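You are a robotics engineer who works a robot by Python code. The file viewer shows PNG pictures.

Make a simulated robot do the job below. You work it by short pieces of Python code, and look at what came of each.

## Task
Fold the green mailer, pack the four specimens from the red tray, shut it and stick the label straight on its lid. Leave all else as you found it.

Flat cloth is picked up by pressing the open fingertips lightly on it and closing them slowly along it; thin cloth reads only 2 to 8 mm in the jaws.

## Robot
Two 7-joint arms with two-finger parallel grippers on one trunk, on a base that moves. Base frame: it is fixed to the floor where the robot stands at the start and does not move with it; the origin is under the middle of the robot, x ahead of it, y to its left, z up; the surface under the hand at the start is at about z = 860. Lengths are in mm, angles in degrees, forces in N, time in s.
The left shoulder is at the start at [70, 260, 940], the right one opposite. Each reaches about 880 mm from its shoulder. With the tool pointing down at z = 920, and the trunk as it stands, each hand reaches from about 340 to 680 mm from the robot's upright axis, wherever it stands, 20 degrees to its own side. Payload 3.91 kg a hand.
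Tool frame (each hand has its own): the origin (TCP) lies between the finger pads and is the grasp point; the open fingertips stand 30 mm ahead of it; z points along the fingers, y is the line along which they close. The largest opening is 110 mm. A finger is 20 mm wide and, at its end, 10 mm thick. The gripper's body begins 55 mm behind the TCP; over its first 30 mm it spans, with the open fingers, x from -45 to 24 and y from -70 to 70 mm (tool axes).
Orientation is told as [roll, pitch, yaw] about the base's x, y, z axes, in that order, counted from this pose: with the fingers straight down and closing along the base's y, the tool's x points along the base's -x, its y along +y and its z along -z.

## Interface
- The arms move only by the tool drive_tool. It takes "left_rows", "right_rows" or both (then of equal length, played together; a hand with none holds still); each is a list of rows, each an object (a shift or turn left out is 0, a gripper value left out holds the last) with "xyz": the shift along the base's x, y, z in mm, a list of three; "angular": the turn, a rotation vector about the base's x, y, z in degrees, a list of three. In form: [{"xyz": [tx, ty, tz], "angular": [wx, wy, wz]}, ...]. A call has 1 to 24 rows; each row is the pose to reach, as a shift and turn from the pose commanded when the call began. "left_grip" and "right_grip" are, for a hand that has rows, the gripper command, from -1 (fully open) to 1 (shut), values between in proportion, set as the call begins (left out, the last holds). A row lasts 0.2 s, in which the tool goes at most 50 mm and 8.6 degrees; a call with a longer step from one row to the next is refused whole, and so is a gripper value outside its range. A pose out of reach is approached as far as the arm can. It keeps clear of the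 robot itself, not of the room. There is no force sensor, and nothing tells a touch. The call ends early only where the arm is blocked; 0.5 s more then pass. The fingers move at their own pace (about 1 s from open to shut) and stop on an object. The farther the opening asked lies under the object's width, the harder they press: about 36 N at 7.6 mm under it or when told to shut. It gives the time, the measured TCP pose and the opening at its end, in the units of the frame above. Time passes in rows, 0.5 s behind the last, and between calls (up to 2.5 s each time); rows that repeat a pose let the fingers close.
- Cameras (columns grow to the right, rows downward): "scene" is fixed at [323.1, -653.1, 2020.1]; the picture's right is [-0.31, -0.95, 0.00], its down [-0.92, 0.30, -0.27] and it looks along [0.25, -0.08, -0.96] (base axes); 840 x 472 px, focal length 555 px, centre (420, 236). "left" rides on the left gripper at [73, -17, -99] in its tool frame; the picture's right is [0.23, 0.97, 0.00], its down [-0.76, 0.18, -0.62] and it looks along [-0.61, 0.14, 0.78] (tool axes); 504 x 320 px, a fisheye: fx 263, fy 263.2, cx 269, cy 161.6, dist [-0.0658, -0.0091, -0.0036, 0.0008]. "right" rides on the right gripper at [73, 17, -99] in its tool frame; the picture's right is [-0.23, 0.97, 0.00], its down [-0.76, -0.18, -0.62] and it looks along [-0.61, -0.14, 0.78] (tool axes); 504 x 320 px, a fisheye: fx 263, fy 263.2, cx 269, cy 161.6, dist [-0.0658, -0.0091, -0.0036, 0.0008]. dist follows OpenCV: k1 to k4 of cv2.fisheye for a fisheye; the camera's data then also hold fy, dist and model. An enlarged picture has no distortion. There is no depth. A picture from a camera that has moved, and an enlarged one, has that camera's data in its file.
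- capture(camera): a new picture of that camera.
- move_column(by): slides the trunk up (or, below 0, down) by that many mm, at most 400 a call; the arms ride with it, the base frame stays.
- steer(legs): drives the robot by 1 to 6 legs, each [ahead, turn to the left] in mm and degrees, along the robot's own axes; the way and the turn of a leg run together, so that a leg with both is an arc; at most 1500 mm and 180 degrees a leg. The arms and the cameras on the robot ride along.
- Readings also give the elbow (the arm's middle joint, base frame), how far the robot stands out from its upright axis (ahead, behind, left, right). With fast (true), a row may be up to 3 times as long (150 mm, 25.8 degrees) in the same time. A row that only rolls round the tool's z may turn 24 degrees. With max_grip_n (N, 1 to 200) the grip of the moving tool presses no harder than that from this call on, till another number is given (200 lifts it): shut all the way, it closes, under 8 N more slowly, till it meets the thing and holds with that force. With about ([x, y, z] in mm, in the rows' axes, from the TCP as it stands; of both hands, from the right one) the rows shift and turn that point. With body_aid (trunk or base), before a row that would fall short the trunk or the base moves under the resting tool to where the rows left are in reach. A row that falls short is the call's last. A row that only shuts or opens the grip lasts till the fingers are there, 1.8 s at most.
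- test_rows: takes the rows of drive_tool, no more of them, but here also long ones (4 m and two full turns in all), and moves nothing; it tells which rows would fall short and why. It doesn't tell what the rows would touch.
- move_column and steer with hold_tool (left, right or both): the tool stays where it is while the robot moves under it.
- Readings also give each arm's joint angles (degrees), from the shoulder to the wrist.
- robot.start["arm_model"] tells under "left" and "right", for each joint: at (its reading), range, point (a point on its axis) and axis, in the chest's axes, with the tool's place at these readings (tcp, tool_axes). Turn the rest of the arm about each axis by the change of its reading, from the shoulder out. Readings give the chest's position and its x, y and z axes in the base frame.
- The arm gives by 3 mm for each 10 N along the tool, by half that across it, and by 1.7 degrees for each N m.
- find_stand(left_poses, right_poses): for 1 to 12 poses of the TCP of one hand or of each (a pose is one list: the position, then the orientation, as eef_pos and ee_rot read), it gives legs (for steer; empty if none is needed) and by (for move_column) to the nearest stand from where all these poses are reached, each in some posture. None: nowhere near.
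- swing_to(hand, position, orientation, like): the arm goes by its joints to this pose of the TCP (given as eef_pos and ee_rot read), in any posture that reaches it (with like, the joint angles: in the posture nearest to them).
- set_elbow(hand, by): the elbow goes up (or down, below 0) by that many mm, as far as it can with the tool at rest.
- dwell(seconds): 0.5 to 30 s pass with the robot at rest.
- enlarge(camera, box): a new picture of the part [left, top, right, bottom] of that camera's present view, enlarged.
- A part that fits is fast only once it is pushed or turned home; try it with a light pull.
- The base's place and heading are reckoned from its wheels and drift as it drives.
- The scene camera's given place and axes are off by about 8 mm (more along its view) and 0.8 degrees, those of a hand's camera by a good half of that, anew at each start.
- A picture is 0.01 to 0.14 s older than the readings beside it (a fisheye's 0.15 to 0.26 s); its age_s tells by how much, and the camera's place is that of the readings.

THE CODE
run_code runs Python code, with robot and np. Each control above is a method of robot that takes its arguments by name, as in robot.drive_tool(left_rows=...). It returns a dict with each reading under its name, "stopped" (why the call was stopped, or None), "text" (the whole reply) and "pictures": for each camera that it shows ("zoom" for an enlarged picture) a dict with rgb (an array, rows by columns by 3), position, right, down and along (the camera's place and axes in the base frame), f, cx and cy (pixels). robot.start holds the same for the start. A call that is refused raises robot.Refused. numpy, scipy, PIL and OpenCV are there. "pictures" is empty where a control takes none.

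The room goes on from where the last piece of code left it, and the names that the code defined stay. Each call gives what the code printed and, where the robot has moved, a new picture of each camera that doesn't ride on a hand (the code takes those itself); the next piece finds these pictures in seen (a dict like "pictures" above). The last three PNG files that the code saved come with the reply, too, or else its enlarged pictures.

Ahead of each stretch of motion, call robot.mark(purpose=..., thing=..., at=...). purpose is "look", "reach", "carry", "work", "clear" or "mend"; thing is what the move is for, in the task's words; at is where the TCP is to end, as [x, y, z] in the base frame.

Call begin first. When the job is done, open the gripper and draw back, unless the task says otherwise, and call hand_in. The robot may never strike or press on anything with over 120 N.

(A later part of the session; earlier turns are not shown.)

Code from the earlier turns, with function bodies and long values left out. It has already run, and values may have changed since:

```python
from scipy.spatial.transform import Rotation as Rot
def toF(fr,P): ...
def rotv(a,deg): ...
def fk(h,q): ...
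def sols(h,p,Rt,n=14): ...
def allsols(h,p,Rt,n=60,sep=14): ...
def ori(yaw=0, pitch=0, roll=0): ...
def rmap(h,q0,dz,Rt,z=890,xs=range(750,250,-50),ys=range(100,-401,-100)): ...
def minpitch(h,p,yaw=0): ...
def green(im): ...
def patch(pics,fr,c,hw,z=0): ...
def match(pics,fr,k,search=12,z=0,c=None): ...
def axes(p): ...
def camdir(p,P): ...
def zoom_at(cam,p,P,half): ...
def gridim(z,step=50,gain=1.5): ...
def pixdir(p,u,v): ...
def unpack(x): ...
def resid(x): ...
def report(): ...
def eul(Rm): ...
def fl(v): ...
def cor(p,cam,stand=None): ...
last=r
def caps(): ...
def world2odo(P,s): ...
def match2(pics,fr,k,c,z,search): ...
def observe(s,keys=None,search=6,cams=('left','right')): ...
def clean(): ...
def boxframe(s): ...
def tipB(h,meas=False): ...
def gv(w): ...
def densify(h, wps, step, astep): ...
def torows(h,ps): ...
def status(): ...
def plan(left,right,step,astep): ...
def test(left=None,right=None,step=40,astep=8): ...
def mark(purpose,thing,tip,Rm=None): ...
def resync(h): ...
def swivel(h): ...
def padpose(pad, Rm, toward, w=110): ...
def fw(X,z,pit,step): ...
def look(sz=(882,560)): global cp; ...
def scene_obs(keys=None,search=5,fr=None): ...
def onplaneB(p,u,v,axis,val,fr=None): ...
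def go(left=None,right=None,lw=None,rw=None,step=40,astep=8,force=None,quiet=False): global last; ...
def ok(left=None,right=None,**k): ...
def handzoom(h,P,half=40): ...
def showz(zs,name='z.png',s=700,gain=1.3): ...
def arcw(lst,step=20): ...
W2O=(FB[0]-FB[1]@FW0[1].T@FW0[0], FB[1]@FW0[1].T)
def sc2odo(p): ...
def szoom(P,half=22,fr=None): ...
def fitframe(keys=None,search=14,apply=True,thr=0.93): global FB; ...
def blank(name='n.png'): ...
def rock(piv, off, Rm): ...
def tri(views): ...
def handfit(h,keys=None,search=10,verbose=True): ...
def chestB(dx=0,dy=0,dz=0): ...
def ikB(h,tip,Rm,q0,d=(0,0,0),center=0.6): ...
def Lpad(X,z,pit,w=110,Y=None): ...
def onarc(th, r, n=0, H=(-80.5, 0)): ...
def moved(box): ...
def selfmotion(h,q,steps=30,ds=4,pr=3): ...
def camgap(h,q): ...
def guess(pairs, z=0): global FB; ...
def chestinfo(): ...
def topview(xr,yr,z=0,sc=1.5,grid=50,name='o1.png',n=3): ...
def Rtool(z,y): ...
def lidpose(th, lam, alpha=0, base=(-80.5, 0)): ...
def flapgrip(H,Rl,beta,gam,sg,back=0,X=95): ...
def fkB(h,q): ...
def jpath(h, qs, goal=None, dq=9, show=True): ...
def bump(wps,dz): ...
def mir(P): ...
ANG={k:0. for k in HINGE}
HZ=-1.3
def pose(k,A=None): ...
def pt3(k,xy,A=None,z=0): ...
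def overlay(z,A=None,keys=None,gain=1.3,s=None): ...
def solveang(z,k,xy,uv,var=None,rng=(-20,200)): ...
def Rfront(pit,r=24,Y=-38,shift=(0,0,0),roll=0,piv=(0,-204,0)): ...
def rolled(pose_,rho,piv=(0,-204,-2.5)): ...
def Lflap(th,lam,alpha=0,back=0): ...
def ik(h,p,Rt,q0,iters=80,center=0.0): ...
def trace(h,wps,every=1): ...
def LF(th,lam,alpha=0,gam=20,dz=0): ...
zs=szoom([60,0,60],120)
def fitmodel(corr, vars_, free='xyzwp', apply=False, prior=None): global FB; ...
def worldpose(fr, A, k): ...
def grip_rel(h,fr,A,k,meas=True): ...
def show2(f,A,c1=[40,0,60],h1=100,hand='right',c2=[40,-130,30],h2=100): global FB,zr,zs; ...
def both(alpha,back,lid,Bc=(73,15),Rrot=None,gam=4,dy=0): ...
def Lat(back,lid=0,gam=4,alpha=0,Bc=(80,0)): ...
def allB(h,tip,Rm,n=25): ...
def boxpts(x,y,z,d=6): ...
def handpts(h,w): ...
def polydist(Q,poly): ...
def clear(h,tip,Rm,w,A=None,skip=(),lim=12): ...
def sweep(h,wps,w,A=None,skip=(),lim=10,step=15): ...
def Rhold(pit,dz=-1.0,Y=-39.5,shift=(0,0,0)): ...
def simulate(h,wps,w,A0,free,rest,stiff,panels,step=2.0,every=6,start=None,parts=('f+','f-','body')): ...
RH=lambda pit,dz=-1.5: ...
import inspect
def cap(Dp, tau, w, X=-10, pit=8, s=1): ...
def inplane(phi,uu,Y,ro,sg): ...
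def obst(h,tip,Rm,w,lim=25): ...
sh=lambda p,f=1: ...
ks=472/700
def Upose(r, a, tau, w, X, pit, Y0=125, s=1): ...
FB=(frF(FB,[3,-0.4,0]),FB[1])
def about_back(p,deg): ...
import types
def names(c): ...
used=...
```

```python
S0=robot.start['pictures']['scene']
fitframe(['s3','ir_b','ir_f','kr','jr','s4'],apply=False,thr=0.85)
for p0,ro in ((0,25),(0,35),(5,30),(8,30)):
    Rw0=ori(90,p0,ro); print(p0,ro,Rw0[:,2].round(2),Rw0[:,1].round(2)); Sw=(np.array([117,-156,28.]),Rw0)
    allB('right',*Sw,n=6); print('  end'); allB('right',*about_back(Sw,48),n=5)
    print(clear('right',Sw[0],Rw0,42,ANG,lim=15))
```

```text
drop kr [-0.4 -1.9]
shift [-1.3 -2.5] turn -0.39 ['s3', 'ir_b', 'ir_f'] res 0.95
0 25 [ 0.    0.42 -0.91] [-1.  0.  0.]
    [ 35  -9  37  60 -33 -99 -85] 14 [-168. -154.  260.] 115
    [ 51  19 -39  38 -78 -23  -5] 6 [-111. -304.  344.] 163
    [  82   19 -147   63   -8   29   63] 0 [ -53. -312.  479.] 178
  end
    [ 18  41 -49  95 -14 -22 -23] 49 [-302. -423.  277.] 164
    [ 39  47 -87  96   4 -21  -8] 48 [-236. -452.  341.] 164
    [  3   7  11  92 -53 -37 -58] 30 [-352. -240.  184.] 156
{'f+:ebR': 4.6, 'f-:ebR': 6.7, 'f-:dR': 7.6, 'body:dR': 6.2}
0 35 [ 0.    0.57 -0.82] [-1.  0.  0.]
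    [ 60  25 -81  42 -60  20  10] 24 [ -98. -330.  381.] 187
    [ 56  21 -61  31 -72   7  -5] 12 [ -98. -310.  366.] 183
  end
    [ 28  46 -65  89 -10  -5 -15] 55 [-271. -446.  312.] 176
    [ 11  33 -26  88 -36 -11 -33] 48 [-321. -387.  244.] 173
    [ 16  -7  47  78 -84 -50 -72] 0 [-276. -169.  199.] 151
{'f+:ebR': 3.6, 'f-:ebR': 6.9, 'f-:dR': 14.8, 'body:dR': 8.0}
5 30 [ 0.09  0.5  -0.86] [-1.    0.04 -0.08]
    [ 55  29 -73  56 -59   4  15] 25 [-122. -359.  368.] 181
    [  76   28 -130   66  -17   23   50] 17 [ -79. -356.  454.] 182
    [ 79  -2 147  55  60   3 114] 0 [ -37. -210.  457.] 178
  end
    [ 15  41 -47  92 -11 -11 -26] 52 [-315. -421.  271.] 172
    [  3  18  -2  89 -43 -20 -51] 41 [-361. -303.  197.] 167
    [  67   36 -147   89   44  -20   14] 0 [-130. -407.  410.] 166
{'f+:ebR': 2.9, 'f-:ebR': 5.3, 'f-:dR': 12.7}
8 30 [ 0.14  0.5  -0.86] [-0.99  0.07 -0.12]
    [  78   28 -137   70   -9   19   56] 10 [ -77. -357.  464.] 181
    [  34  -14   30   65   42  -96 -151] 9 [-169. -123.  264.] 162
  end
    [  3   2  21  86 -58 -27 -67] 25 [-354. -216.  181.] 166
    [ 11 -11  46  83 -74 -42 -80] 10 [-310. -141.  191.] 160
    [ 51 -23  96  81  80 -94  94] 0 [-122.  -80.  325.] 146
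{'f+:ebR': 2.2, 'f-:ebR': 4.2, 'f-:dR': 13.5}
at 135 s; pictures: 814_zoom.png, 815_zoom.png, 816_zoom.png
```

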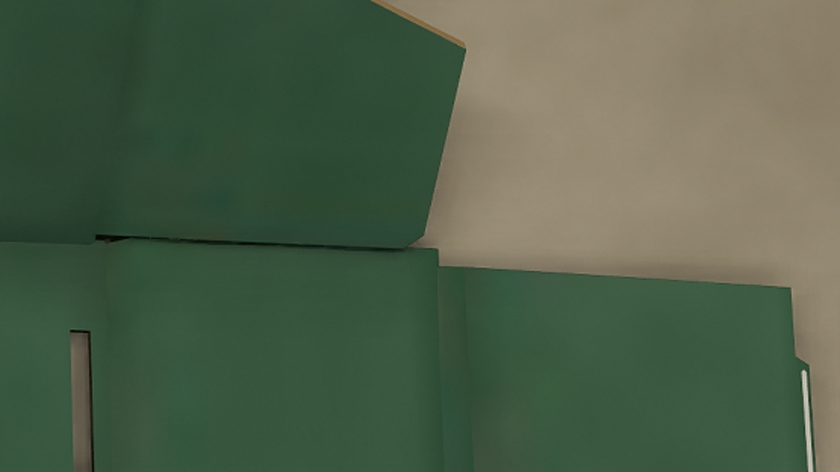

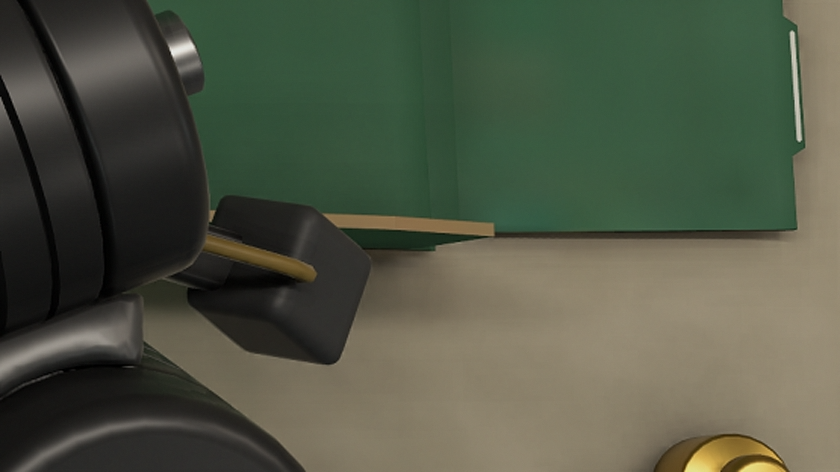

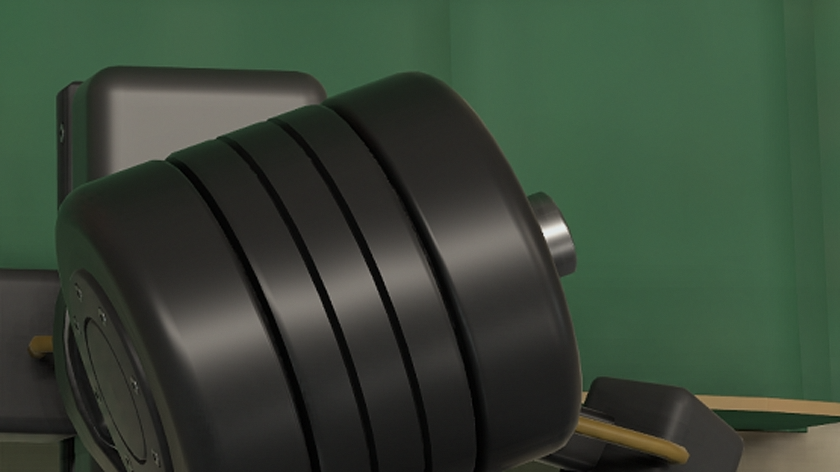

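```python
fitframe(['s3','ir_b','ir_f','kr'],apply=True,thr=0.85); FB_flat=FB
status()
Rw0=ori(90,3,32); Sw=(np.array([116,-157,27.]),Rw0)
def about_front(p,deg):
    Rr=rotv([0,-1,0],deg); c=np.array([-80.5,0,HZ]); return Rr@(np.array(p[0],float)-c)+c,Rr@p[1]
cur=tipB('right')
Ra=[about_front(cur,d) for d in (4,8,11)]
Rb=[((-92,-40,58),ori(90,16,0),25),((-96,-48,92),ori(90,24,3),35),((-70,-80,112),ori(90,28,12)),((-10,-140,112),ori(90,22,24)),((60,-185,104),ori(90,12,30)),((108,-196,90),ori(90,4,32),30),(Sw[0]-45*Rw0[:,2],Rw0,25)]
trace('right',Ra+Rb+[Sw])
A=dict(ANG); A['front']=78
sweep('right',Rb+[Sw],46,A,lim=9)
test(None,Ra+Rb+[Sw])
```

```text
drop kr [-0.4 -1.9]
shift [-1.3 -2.5] turn -0.39 ['s3', 'ir_b', 'ir_f'] res 0.95
left tip cmd [-22.4 114.3  76.5] meas-cmd [-0.4  0.   4.3] rot [-0.1 -0.4  0.5] w 40.0 q [ 39  36 -72 108 -41 -26 -47]
right tip cmd [-79.5 -36.4  33.4] meas-cmd [ 0.4 -1.  -0.6] rot [ 0.2 -0.3 -0.2] w 2.4 q [   4    2  -33  107   10 -108  -69]
0 [   3    4  -36  109   10 -105  -66] 0.0 tip [-82. -36.  33.] J6 [-101.  -36.  252.] J5 [-167.  -67.  226.] elb [-355. -200.  179.] cam 93
1 [   3    8  -40  111   10 -102  -62] 0.0 tip [-84. -36.  33.] J6 [-119.  -36.  250.] J5 [-182.  -73.  224.] elb [-360. -219.  180.] cam 93
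2 [  3  10 -43 113   9 -99 -58] 0.0 tip [-86. -36.  33.] J6 [-132.  -36.  248.] J5 [-192.  -78.  223.] elb [-361. -235.  182.] cam 93
3 [   4   15  -48  119    8 -100  -50] 0.0 tip [-92. -40.  58.] J6 [-153.  -40.  269.] J5 [-205.  -89.  240.] elb [-354. -262.  187.] cam 86
4 [  6  22 -53 128   3 -97 -38] 0.0 tip [-96. -48.  92.] J6 [-185.  -59.  293.] J5 [-225. -118.  262.] elb [-348. -307.  200.] cam 82
5 [ -7  11 -32 131  29 -89 -83] 0.1 tip [-70. -80. 112.] J6 [-173. -120.  302.] J5 [-242. -122.  266.] elb [-424. -243.  181.] cam 123
6 [   4  -12    5  119   48 -108 -138] 0.0 tip [ -10. -140.  112.] J6 [ -92. -223.  298.] J5 [-130. -156.  283.] elb [-339. -114.  189.] cam 145
7 [  22  -12   23   96   33 -115 -138] 0.0 tip [  60. -185.  104.] J6 [  14. -293.  290.] J5 [ -25. -227.  280.] elb [-230. -129.  222.] cam 139
8 [  33   -8   27   74   29 -113 -137] 0.0 tip [ 108. -196.   90.] J6 [  93. -312.  276.] J5 [  46. -250.  276.] elb [-168. -158.  257.] cam 141
9 [  34   -9   29   69   28 -108 -137] 0.0 tip [ 114. -181.   65.] J6 [ 102. -297.  251.] J5 [  53. -237.  258.] elb [-164. -150.  261.] cam 145
10 [  35  -12   33   62   26  -99 -138] 0.0 tip [ 116. -157.   27.] J6 [ 105. -273.  213.] J5 [  54. -217.  230.] elb [-163. -136.  264.] cam 152
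   [ 114. -173.   52.] {'f-:ebR': 8.0}
   [ 115. -165.   40.] {'f-:ebR': 7.0}
   [ 116. -157.   27.] {'f+:ebR': 4.6, 'f-:ebR': 6.9}
21 rows; every row is in reach
at 135 s; pictures: scene, 818_zoom.png, 819_zoom.png, 820_zoom.png
```

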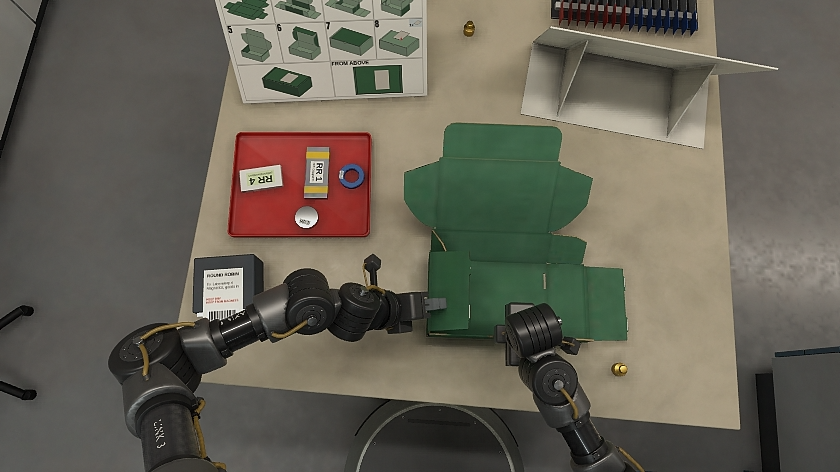

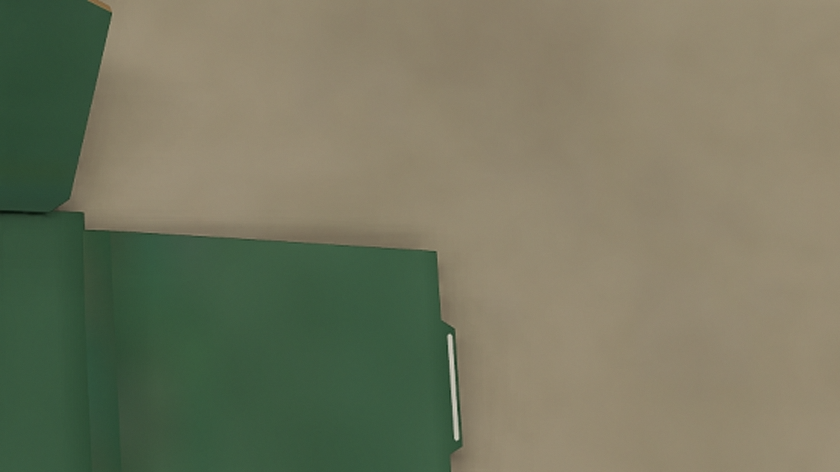

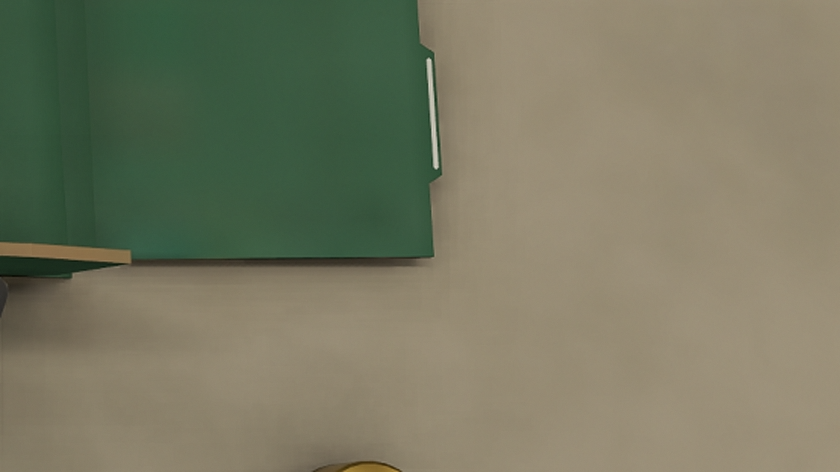

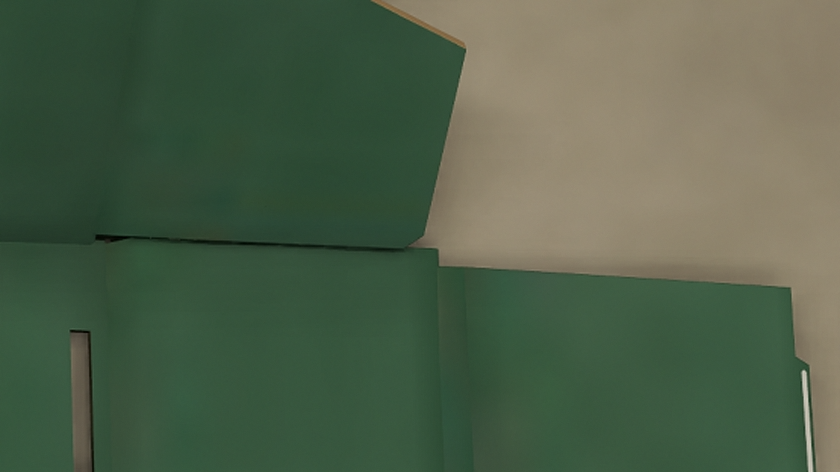

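```python
Rb=[((-92,-38,58),ori(90,18,0),25),((-96,-40,92),ori(90,30,0),35),((-85,-55,108),ori(90,42,6)),((-45,-100,112),ori(90,45,22)),((10,-150,110),ori(90,34,32)),((65,-185,102),ori(90,18,34)),((108,-196,90),ori(90,6,33),30),(Sw[0]-45*Rw0[:,2],Rw0,25)]
def dens(h,wps,step=30,astep=6): return [(toF(FB,p+30*Rw[:,2]),FB[1].T@Rw) for p,Rw in densify(h,wps,step,astep)]
trace('right',dens('right',Ra+Rb+[Sw]+[about_back(Sw,d) for d in range(6,49,6)]),2)
sweep('right',Rb+[Sw],46,A,lim=9)
t=test(None,Ra+Rb+[Sw])
```

```text
0 [   3    4  -36  109   10 -105  -66] 0.0 tip [-82. -36.  33.] J6 [-101.  -36.  252.] J5 [-167.  -67.  226.] elb [-355. -200.  179.] cam 93
2 [  3  10 -43 113   9 -99 -58] 0.0 tip [-86. -36.  33.] J6 [-132.  -36.  248.] J5 [-192.  -78.  223.] elb [-361. -235.  182.] cam 93
4 [  6  17 -51 119   7 -99 -46] 0.0 tip [-92. -38.  58.] J6 [-160.  -38.  267.] J5 [-208.  -92.  239.] elb [-347. -274.  191.] cam 85
6 [ 19  27 -70 127  -9 -98 -11] 0.0 tip [-96. -40.  92.] J6 [-206.  -40.  282.] J5 [-213. -116.  267.] elb [-281. -337.  228.] cam 75
8 [ 33  32 -84 130 -28 -94  24] 0.0 tip [-89. -50. 103.] J6 [-224.  -62.  276.] J5 [-197. -134.  286.] elb [-221. -366.  274.] cam 93
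10 [  54   30 -105  130  -57  -89   77] 0.0 tip [-72. -70. 109.] J6 [-222. -101.  267.] J5 [-167. -129.  315.] elb [-134. -359.  347.] cam 138
12 [  76    6 -147  127  -84  -94  157] 1.3 tip [ -45. -100.  112.] J6 [-202. -157.  256.] J5 [-177.  -98.  299.] elb [ -41. -226.  441.] cam 172
14 [  78   10 -147  127  -84  -94  160] 52.9 tip [ -27. -126.  124.] J6 [-191. -173.  263.] J5 [-164. -114.  306.] elb [ -40. -248.  453.] cam 172
16 [  80   11 -147  127  -84  -92  162] 106.1 tip [  -9. -145.  132.] J6 [-178. -179.  268.] J5 [-151. -121.  312.] elb [ -38. -257.  466.] cam 173
18 [  82   11 -147  125  -84  -87  161] 160.8 tip [   7. -161.  136.] J6 [-164. -180.  273.] J5 [-139. -122.  318.] elb [ -36. -257.  479.] cam 176
20 [  83   10 -147  123  -84  -83  159] 199.0 tip [  19. -166.  134.] J6 [-152. -173.  272.] J5 [-129. -114.  318.] elb [ -33. -248.  484.] cam 179
22 [  84   34 -136   74  -12   26   53] 0.0 tip [ 111. -188.   78.] J6 [  94. -306.  262.] J5 [  61. -325.  330.] elb [ -85. -391.  501.] cam 181
24 [  78   30 -131   67  -16   27   51] 0.0 tip [ 115. -169.   46.] J6 [ 103. -285.  232.] J5 [  72. -302.  301.] elb [ -79. -368.  467.] cam 181
26 [  74   32 -126   70  -15   19   45] 0.0 tip [ 113. -157.   31.] J6 [  82. -273.  215.] J5 [  53. -297.  283.] elb [ -90. -378.  449.] cam 182
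28 [  71   39 -122   81   -9    4   36] 0.0 tip [ 106. -157.   37.] J6 [  37. -273.  210.] J5 [   9. -310.  273.] elb [-118. -413.  440.] cam 180
30 [  65   43 -119   88    1   -6   23] 0.0 tip [  97. -157.   41.] J6 [  -6. -273.  197.] J5 [ -38. -320.  250.] elb [-148. -436.  421.] cam 176
32 [  58   46 -116   91   15  -11    9] 0.0 tip [  88. -157.   44.] J6 [ -45. -273.  175.] J5 [ -85. -326.  216.] elb [-178. -448.  393.] cam 173
33 [  53   46 -115   91   23  -11    2] 0.0 tip [  83. -157.   44.] J6 [ -63. -273.  160.] J5 [-108. -326.  196.] elb [-192. -449.  377.] cam 172
   [ 114. -173.   52.] {'f-:ebR': 8.0}
   [ 115. -165.   40.] {'f-:ebR': 7.0}
   [ 116. -157.   27.] {'f+:ebR': 4.6, 'f-:ebR': 6.9}
24 rows; right hand would fall short: row 13, 14, 15, 16, 17, 18, 19, 20, 21, 22, 23, 24 (row 13: joint 3, 5 at its end (1 is at the shoulder); short by 28.0 mm and 5.0 degrees; another posture of the arm reaches the last pose; with body_aid the robot looks for a place from which the rows are in reach)
at 135 s; pictures: scene
```

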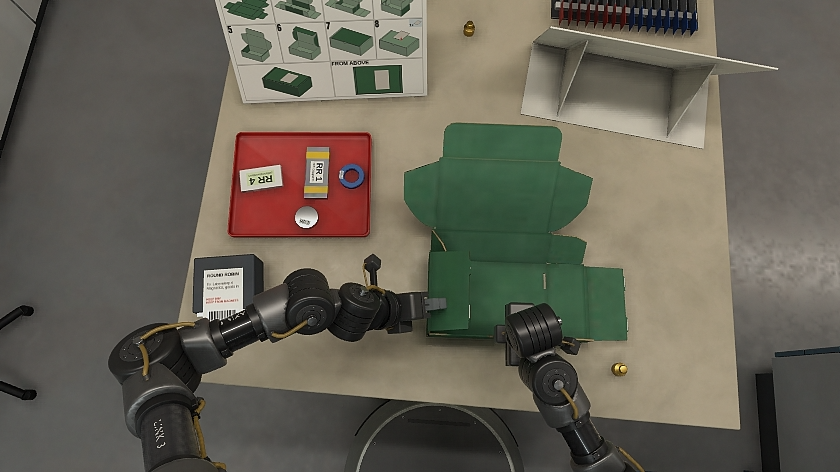

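```python
Rup=[((-92,-38,58),ori(90,16,0),25),((-97,-38,88),ori(90,22,0),35)]
q=np.array(last['right_joint angles'],float)
for p in dens('right',Ra+Rup): q=ikB('right',p[0],p[1],q,center=0.3)[0]
qup=q; print(qup.round())
Pre=(Sw[0]-70*Rw0[:,2],Rw0)
qpre=ikB('right',*Pre,[58,32,-75,55,-58,12,12],center=0.3)[0]; print(qpre.round())
def jseg(h,qs,p0,p1,dq=7):
    Q=[qs[0]]
    for q in qs[1:]:
        a=Q[-1]; n=max(1,int(np.ceil(np.abs(q-a).max()/dq))); Q+=[a+(q-a)*i/n for i in range(1,n+1)]
    F=[fkB(h,q) for q in Q]; e0=np.array(p0[0])-F[0][0]; e1=np.array(p1[0])-F[-1][0]; N=len(F)-1
    out=[(F[i][0]+e0*(1-i/N)+e1*i/N,F[i][1]) for i in range(1,N+1)]; out[-1]=(np.array(p1[0],float),p1[1])
    return out,Q[1:]
seg,Q=jseg('right',[qup,qpre],Rup[-1],Pre,9)
for (p,Rm),q in zip(seg,Q): print(p.round(),Rm[:,2].round(2),Rm[:,1].round(2),q.round().astype(int),fkB('right',q)[2][3].round(),round(camgap('right',q)))
```

```text
[   9.   20.  -56.  125.    2. -101.  -36.]
[ 61.  37. -75.  63. -63.  10.  19.]
[-57. -30.  81.] [ 0.47  0.03 -0.88] [-0.88 -0.04 -0.47] [ 13  21 -57 121  -3 -93 -32] [-307. -302.  207.] 85
[-22. -23.  74.] [ 0.53  0.08 -0.84] [-0.84 -0.09 -0.54] [ 17  22 -59 116  -8 -84 -28] [-285. -311.  216.] 95
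[  8. -18.  66.] [ 0.57  0.13 -0.81] [-0.8  -0.13 -0.58] [ 21  24 -60 111 -13 -75 -23] [-264. -320.  228.] 105
[ 34. -16.  58.] [ 0.58  0.19 -0.79] [-0.78 -0.16 -0.61] [ 25  25 -62 106 -18 -67 -19] [-243. -328.  241.] 116
[ 55. -19.  49.] [ 0.57  0.25 -0.79] [-0.77 -0.19 -0.61] [ 29  26 -63 101 -23 -58 -15] [-224. -337.  255.] 126
[ 72. -28.  40.] [ 0.53  0.3  -0.79] [-0.77 -0.21 -0.6 ] [ 33  28 -64  97 -28 -50 -11] [-206. -345.  271.] 136
[ 85. -42.  32.] [ 0.48  0.34 -0.81] [-0.79 -0.22 -0.56] [ 37  29 -66  92 -33 -41  -7] [-190. -354.  288.] 146
[ 96. -61.  28.] [ 0.41  0.38 -0.83] [-0.83 -0.22 -0.52] [ 41  30 -67  87 -38 -33  -2] [-175. -362.  305.] 154
[103. -84.  28.] [ 0.34  0.4  -0.85] [-0.87 -0.21 -0.45] [ 45  32 -69  82 -43 -24   2] [-162. -370.  324.] 162
[ 108. -111.   33.] [ 0.26  0.43 -0.86] [-0.91 -0.18 -0.37] [ 49  33 -70  78 -48 -15   6] [-150. -378.  344.] 169
[ 111. -139.   44.] [ 0.19  0.46 -0.87] [-0.95 -0.13 -0.27] [ 53  34 -72  73 -53  -7  10] [-140. -386.  364.] 175
[ 112. -167.   62.] [ 0.11  0.49 -0.87] [-0.99 -0.06 -0.16] [ 57  36 -73  68 -58   2  14] [-132. -393.  385.] 180
[ 112. -194.   86.] [ 0.05  0.53 -0.85] [-1.    0.03 -0.04] [ 61  37 -75  63 -63  10  19] [-125. -401.  406.] 183
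at 135 s; pictures: none, as the robot has not moved
```

```python
qm=ikB('right',np.array([30,-85,92.]),seg[5][1],Q[5],center=0.2)[0]; print(qm.round())
seg2,Q2=jseg('right',[qup,qm,qpre],Rup[-1],Pre,9)
for (p,Rm),q in zip(seg2,Q2): print(p.round(),Rm[:,2].round(2),Rm[:,1].round(2),q.round().astype(int),fkB('right',q)[2][3].round(),round(camgap('right',q)))
wr=Rup+seg2
sweep('right',wr,46,A,lim=12)
t=test(None,Ra+wr,step=48,astep=8.4)
trace('right',dens('right',Ra+wr,48,8.4),2)
```

```text
[ 33.  39. -62. 113. -40. -52.   3.]
[-58. -40.  93.] [ 0.49  0.03 -0.87] [-0.87 -0.04 -0.49] [ 13  23 -57 123  -5 -93 -29] [-308. -314.  211.] 84
[-26. -42.  97.] [ 0.57  0.09 -0.82] [-0.81 -0.08 -0.58] [ 17  26 -58 121 -12 -85 -23] [-287. -335.  225.] 93
[ -2. -46.  99.] [ 0.61  0.15 -0.78] [-0.77 -0.12 -0.62] [ 21  29 -59 119 -19 -77 -16] [-268. -355.  242.] 103
[ 15. -53.  99.] [ 0.61  0.21 -0.76] [-0.75 -0.15 -0.64] [ 25  33 -60 117 -26 -68 -10] [-252. -374.  261.] 114
[ 25. -65.  96.] [ 0.58  0.26 -0.77] [-0.75 -0.19 -0.63] [ 29  36 -61 115 -33 -60  -3] [-238. -393.  282.] 124
[ 30. -85.  92.] [ 0.53  0.3  -0.79] [-0.77 -0.21 -0.6 ] [ 33  39 -62 113 -40 -52   3] [-226. -411.  304.] 135
[ 46. -93.  74.] [ 0.46  0.33 -0.82] [-0.81 -0.22 -0.54] [ 37  39 -64 106 -44 -43   5] [-209. -409.  315.] 145
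[  59. -104.   60.] [ 0.38  0.36 -0.85] [-0.85 -0.22 -0.47] [ 41  38 -65  99 -47 -34   7] [-193. -408.  328.] 154
[  71. -120.   52.] [ 0.3   0.38 -0.87] [-0.9 -0.2 -0.4] [ 45  38 -67  92 -50 -25  10] [-177. -407.  341.] 162
[  82. -138.   50.] [ 0.23  0.41 -0.89] [-0.93 -0.16 -0.31] [ 49  38 -69  85 -54 -16  12] [-163. -405.  356.] 169
[  92. -157.   55.] [ 0.16  0.44 -0.89] [-0.97 -0.11 -0.23] [ 53  37 -71  77 -57  -7  14] [-149. -404.  372.] 175
[ 102. -176.   67.] [ 0.1   0.48 -0.87] [-0.99 -0.05 -0.14] [ 57  37 -73  70 -60   2  16] [-136. -402.  388.] 180
[ 112. -194.   86.] [ 0.05  0.53 -0.85] [-1.    0.03 -0.04] [ 61  37 -75  63 -63  10  19] [-125. -401.  406.] 183
   [-83. -37.  40.] {'f+:front': 10.6}
   [-84. -39.  90.] {'f+:front': 8.9}
   [-71. -40.  91.] {'f+:front': 2.8}
   [-58. -40.  93.] {'f+:front': 8.1}
   [  87. -147.   52.] {'f-:ebR': 10.0}
   [  92. -157.   55.] {'f-:ebR': 7.3}
   [  97. -166.   61.] {'f-:ebR': 11.0}
19 rows; every row is in reach
0 [   3    4  -36  109   10 -105  -66] 0.0 tip [-82. -36.  33.] J6 [-101.  -36.  252.] J5 [-167.  -67.  226.] elb [-355. -200.  179.] cam 93
2 [  3  10 -43 113   9 -99 -58] 0.0 tip [-86. -36.  33.] J6 [-132.  -36.  248.] J5 [-192.  -78.  223.] elb [-361. -235.  182.] cam 93
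4 [   5   15  -49  119    8 -100  -50] 0.0 tip [-92. -38.  58.] J6 [-153.  -38.  269.] J5 [-205.  -87.  240.] elb [-352. -262.  187.] cam 85
6 [ 14  24 -59 123  -1 -93 -31] 0.0 tip [-58. -40.  93.] J6 [-166.  -48.  284.] J5 [-195. -116.  260.] elb [-302. -319.  214.] cam 84
8 [ 17  28 -56 120  -7 -77 -31] 0.0 tip [ -2. -46.  99.] J6 [-136.  -78.  271.] J5 [-165. -149.  257.] elb [-290. -345.  229.] cam 105
10 [ 17  29 -42 115 -40 -62 -15] 0.0 tip [ 25. -65.  96.] J6 [-103. -123.  265.] J5 [-117. -199.  275.] elb [-286. -356.  236.] cam 121
12 [ 24  31 -39 105 -56 -48  -5] 0.0 tip [ 46. -93.  74.] J6 [ -55. -165.  255.] J5 [ -62. -236.  285.] elb [-252. -371.  259.] cam 138
14 [ 31  31 -39  89 -65 -35  -2] 0.0 tip [  71. -120.   51.] J6 [   5. -203.  244.] J5 [  -1. -268.  287.] elb [-212. -370.  282.] cam 152
16 [ 41  31 -42  73 -73 -21   2] 0.0 tip [  92. -157.   55.] J6 [  58. -253.  249.] J5 [  53. -310.  302.] elb [-172. -373.  317.] cam 165
18 [ 51  32 -47  56 -79  -6   7] 0.0 tip [ 112. -194.   86.] J6 [ 101. -310.  272.] J5 [  98. -358.  334.] elb [-134. -377.  364.] cam 176
at 135 s; pictures: scene
```

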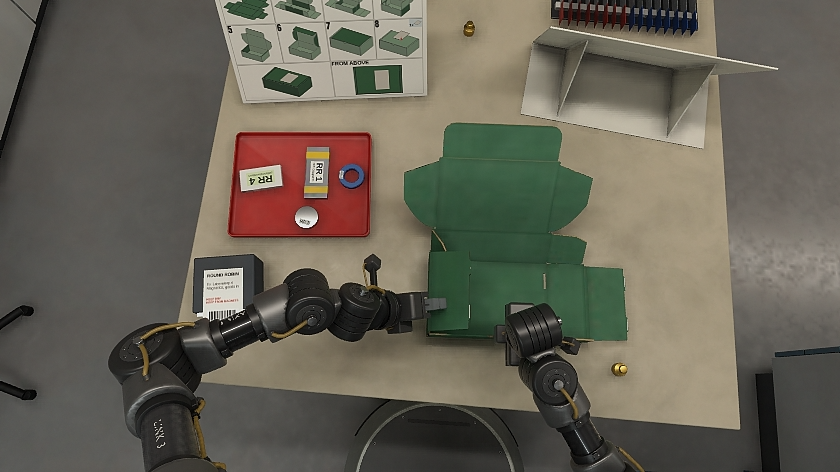

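```python
cl=tipB('left')
mark('work','left inner wall of the mailer',cl[0]+[0,0,-5],cl[1])
go([(cl[0]+[0,-0.5,-5],cl[1],1.7)],[cur,cur]+Ra[:2],quiet=True)
mark('clear','front wall of the mailer',Ra[-1][0],Ra[-1][1])
go(None,[Ra[-1]]*2,rw=46)
ANG.update(bL=40,iL=40,ebL=122,front=78)
show2(FB,ANG,[0,80,50],50,'left',[0,90,70],150)
```

```text
left tip cmd [-22.4 113.8  71.5] meas-cmd [-1.1  0.1  4.6] rot [-0.6 -0.3  0.3] w 40.4 q [ 39  36 -72 107 -40 -25 -48]
right tip cmd [-86.1 -36.4  32.9] meas-cmd [-0.4  0.3  0.2] rot [-0.  -0.1  0.1] w 46.2 q [  3  10 -43 113   9 -99 -57]
at 137 s; pictures: scene, z.png
```

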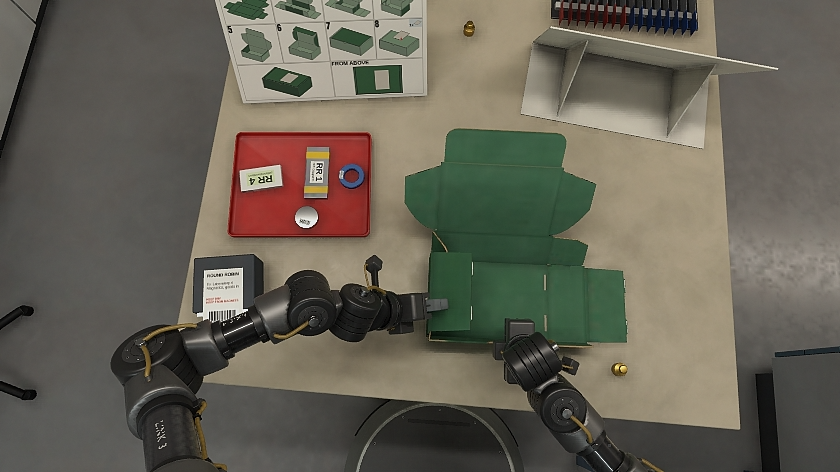

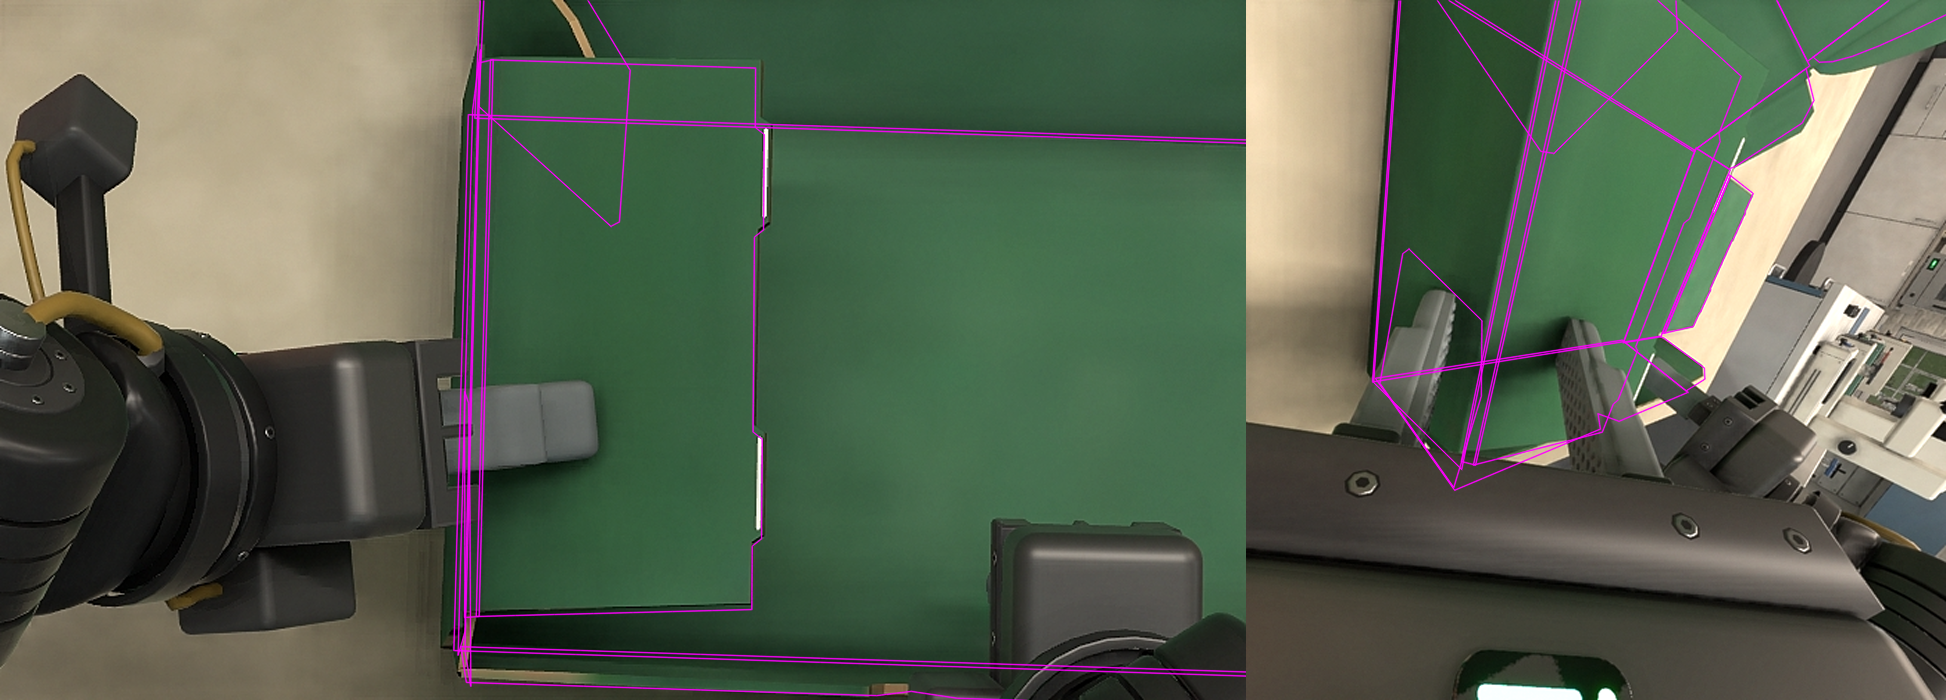

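```python
fitframe(['s3','ir_b','ir_f','kr','s4'],apply=False,thr=0.85)
show2(FB,ANG,[110,-20,50],85,'right',[60,-140,30],110)
```

```text
drop kr [-0.5 -2.6]
shift [-0.4  0.5] turn -0.85 ['s3', 'ir_b', 'ir_f', 's4'] res 0.58
at 137 s; pictures: z.png
```

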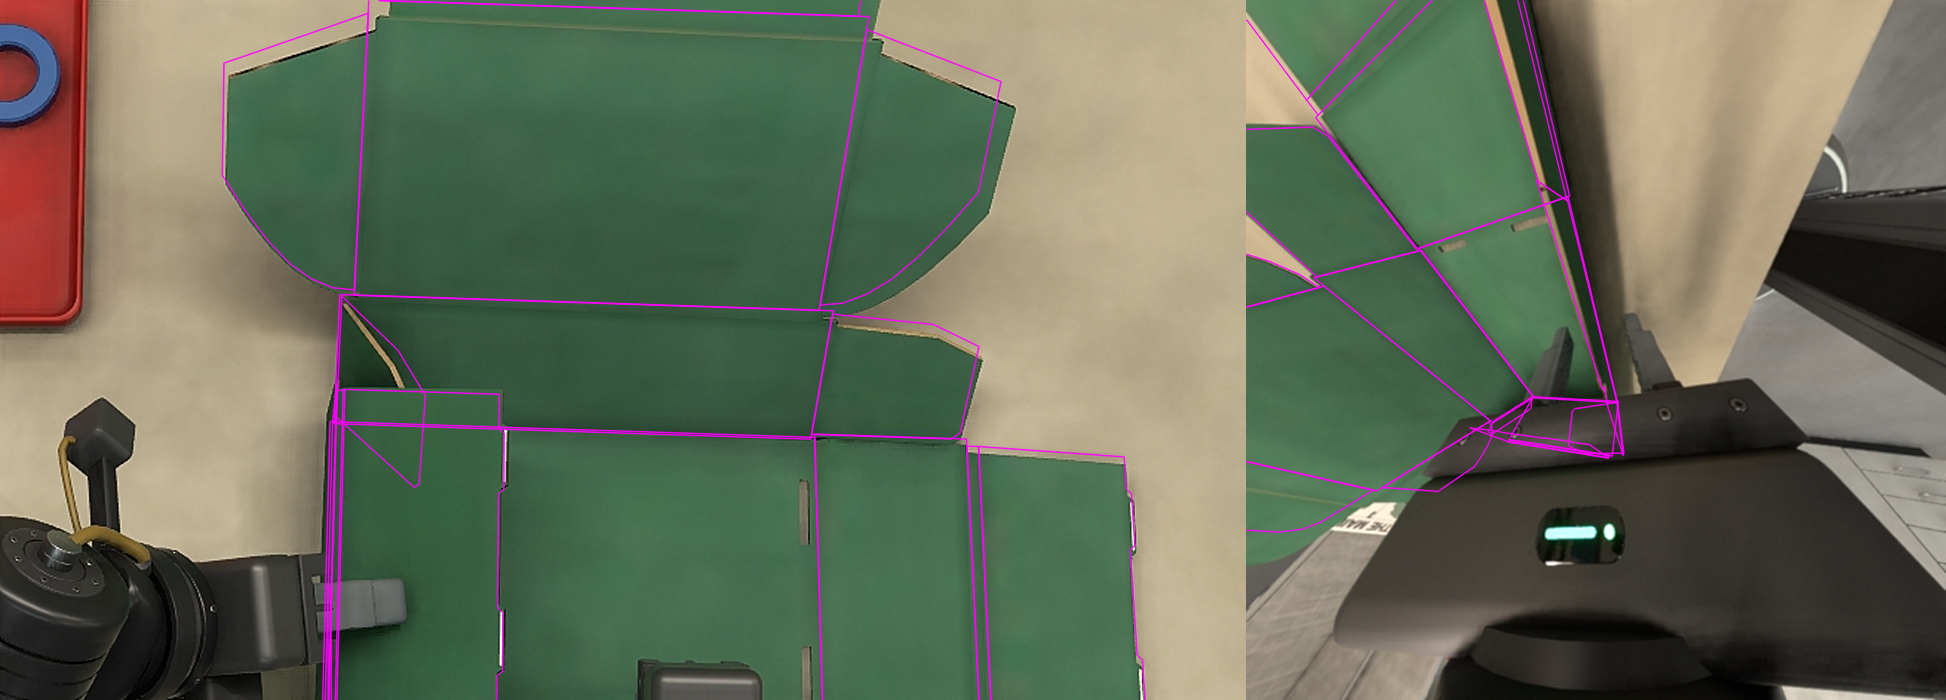

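```python
fitframe(['s3','ir_b','ir_f','s4'],apply=True,thr=0.85); FB_flat=FB
corr=[(zs,ks,'ebR',(139,-199),(982,359)),(zs,ks,'ebR',(151,-174),(939,337)),(zs,ks,'dR',(284,-183),(1016,107)),(zs,ks,'dR',(225.5,-183),(988,213)),(zs,ks,'ebL',(151,174),(397,366))]
fr,A=fitmodel(corr,['back','ebL','lid'],free='')
show2(FB,A,[80,90,70],22,'left',[70,90,80],60)
```

```text
shift [-0.4  0.5] turn -0.85 ['s3', 'ir_b', 'ir_f', 's4'] res 0.57
{'back': 51.6, 'ebL': 120.1, 'lid': -1.1} res [1.1 0.6 0.3 0.7 0.8]
at 137 s; pictures: z.png
```

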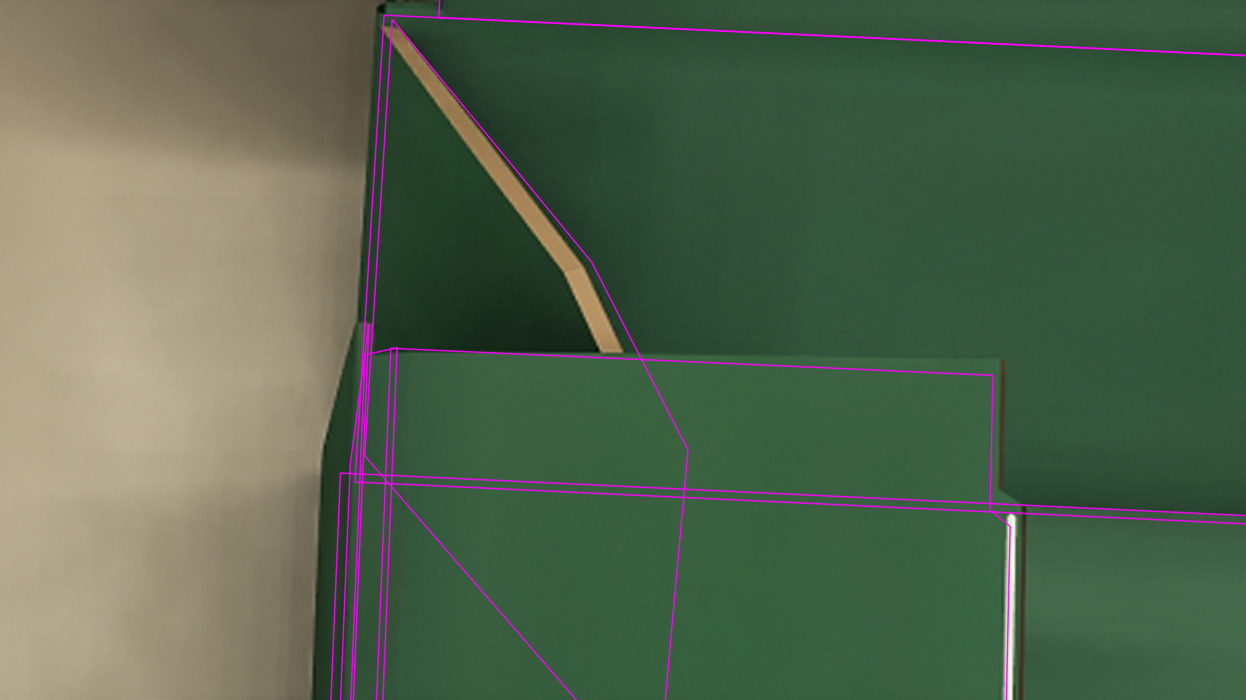

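```python
ANG.update(A); status()
cl=tipB('left'); Rl=lambda tau,pit=10: rotv([0,0,1],1.2)@ori(180,pit,-tau)
print(np.degrees(Rot.from_matrix(cl[1]@Rl(40).T).as_rotvec()).round(2))
L5=[(cl[0]+np.array([0,-1,-7])*f,Rl(40-8*f)) for f in (0.25,0.5,0.75,1)]
mark('work','left inner wall of the mailer',L5[-1][0],L5[-1][1])
go(L5,lw=36)
ANG.update(bL=47,iL=47,back=65)
show2(FB,ANG,[70,60,50],60,'left',[30,90,70],150)
```

```text
left tip cmd [-23.7 113.   71.5] meas-cmd [-1.1  0.1  4.6] rot [-0.6 -0.3  0.3] w 40.4 q [ 39  36 -72 107 -40 -25 -48]
right tip cmd [-85.2 -38.1  32.9] meas-cmd [-0.4  0.3  0.2] rot [-0.  -0.1  0.1] w 46.2 q [  3  10 -43 113   9 -99 -57]
[ 0.   -0.    0.03]
left tip cmd [-23.7 112.   64.5] meas-cmd [ 0.3 -0.5 12.3] rot [-1.6 -0.1  0.1] w 36.6 q [ 43  33 -74 108 -48 -32 -41]
right tip cmd [-85.2 -38.1  32.9] meas-cmd [-2.1  1.1  1.3] rot [-0.1 -0.1  0.1] w 46.2 q [  3  10 -43 113   9 -99 -57]
at 138 s; pictures: scene, z.png
```

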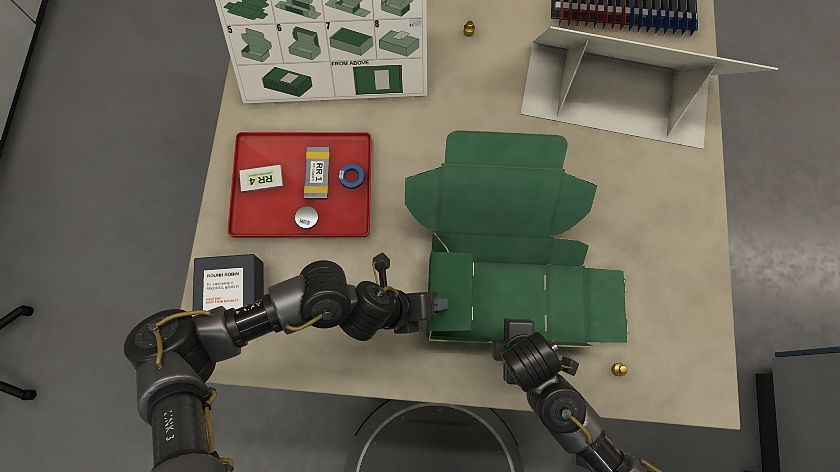

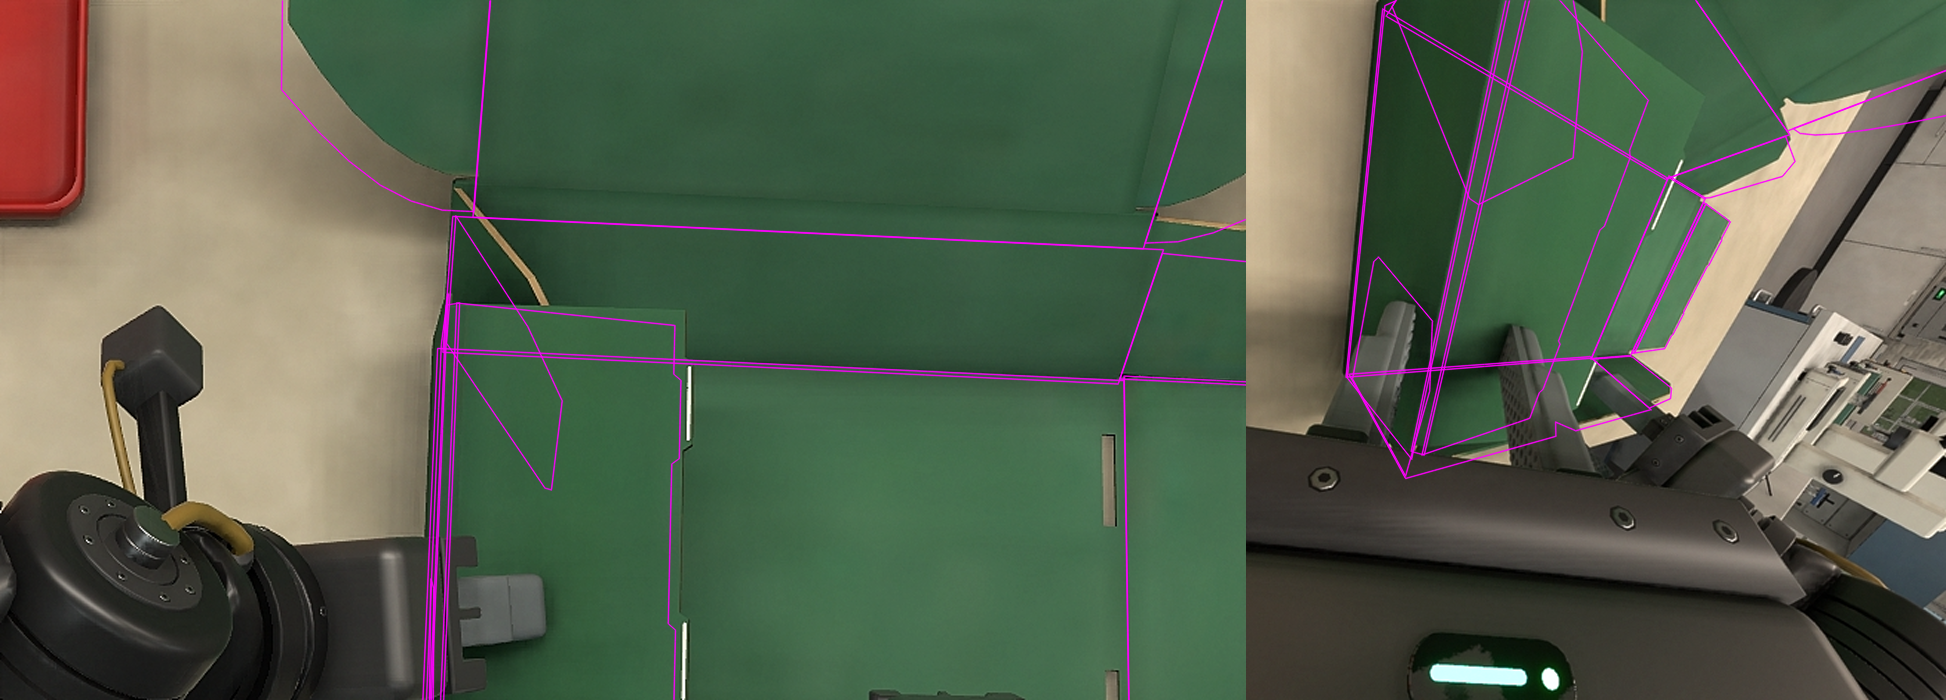

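```python
ANG.update(bL=40,iL=40,back=53,ebL=120,front=79)
Sw2=about_back(Sw,6); Pre2=(Sw2[0]-70*Sw2[1][:,2],Sw2[1]); print(Sw2[0],Pre2[0])
pos=[(-62,-40,104),(-28,-43,106),(-4,-48,106),(14,-57,105),(26,-70,103),(37,-86,101),(48,-103,99),(59,-121,97),(70,-140,95),(80,-158,93),(89,-174,91)]
wr=[((-93,-38,60),ori(90,16,0),28),((-98,-38,94),ori(90,22,0),35)]+[(np.array(p,float),s[1]) for p,s in zip(pos,seg2)]+[(Pre2[0]+[-4,7,1],Pre2[1]),Pre2]
sweep('right',wr,46,ANG,lim=10)
trace('right',dens('right',wr+[Sw2]+[about_back(Sw2,d) for d in range(6,43,6)],48,8.4),3)
cl=tipB('left'); L6=[(cl[0]+[0,0,6.5],cl[1],3.3)]
if ok(L6,wr,step=48,astep=8.4):
    mark('reach','back wall of the mailer (its right ear)',Pre2[0],Pre2[1])
    go(L6,wr,step=48,astep=8.4)
    show2(FB,ANG,[70,20,50],75,'right',[100,-150,30],110)
```

```text
[ 112.84463272 -157.           30.60799432] [ 103.00452737 -194.04351198   89.18231076]
0 [   4   12  -46  116    8 -100  -53] 0.0 tip [-89. -38.  46.] J6 [-142.  -39.  260.] J5 [-198.  -85.  232.] elb [-355. -252.  185.] cam 89
3 [ 14  23 -58 125  -3 -96 -30] 0.0 tip [-62. -40. 104.] J6 [-170.  -47.  295.] J5 [-196. -116.  269.] elb [-298. -319.  214.] cam 80
6 [ 13  26 -42 118 -28 -71 -24] 0.0 tip [ 14. -57. 105.] J6 [-120. -103.  273.] J5 [-142. -178.  269.] elb [-300. -344.  223.] cam 112
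9 [ 25  32 -36 108 -64 -48   2] 0.0 tip [  48. -103.   99.] J6 [ -53. -176.  280.] J5 [ -54. -245.  315.] elb [-240. -379.  268.] cam 139
12 [ 39  36 -41  88 -74 -25   9] 0.0 tip [  80. -158.   93.] J6 [  30. -247.  288.] J5 [  28. -304.  340.] elb [-185. -401.  323.] cam 162
15 [ 45  37 -46  73 -72  -8  12] 0.0 tip [  99. -187.   90.] J6 [  68. -303.  274.] J5 [  60. -353.  334.] elb [-167. -409.  350.] cam 175
18 [ 46  31 -54  60 -63  -5   6] 0.0 tip [ 113. -157.   31.] J6 [  82. -273.  215.] J5 [  72. -320.  276.] elb [-148. -372.  336.] cam 176
21 [ 33  39 -51  82 -43 -12   0] 0.0 tip [ 101. -157.   39.] J6 [  15. -273.  205.] J5 [ -11. -327.  254.] elb [-220. -418.  310.] cam 171
24 [ 20  43 -49  91 -20 -12 -17] 0.0 tip [  88. -157.   44.] J6 [ -45. -273.  175.] J5 [ -89. -327.  210.] elb [-282. -433.  289.] cam 171
25 [ 17  43 -49  91 -12 -10 -24] 0.0 tip [  83. -157.   44.] J6 [ -63. -273.  160.] J5 [-112. -324.  193.] elb [-300. -433.  281.] cam 173
17 rows; every row is in reach
left tip cmd [-23.7 112.   71. ] meas-cmd [-0.1 -0.1  6.1] rot [-0.9 -0.  -0.2] w 36.0 q [ 44  33 -74 108 -49 -32 -40]
right tip cmd [ 103.  -194.    89.2] meas-cmd [1.  2.4 1.2] rot [ 0.  -0.3 -0.1] w 46.2 q [ 42  35 -37  70 -77 -12   8]
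at 142 s; pictures: scene, z.png
```

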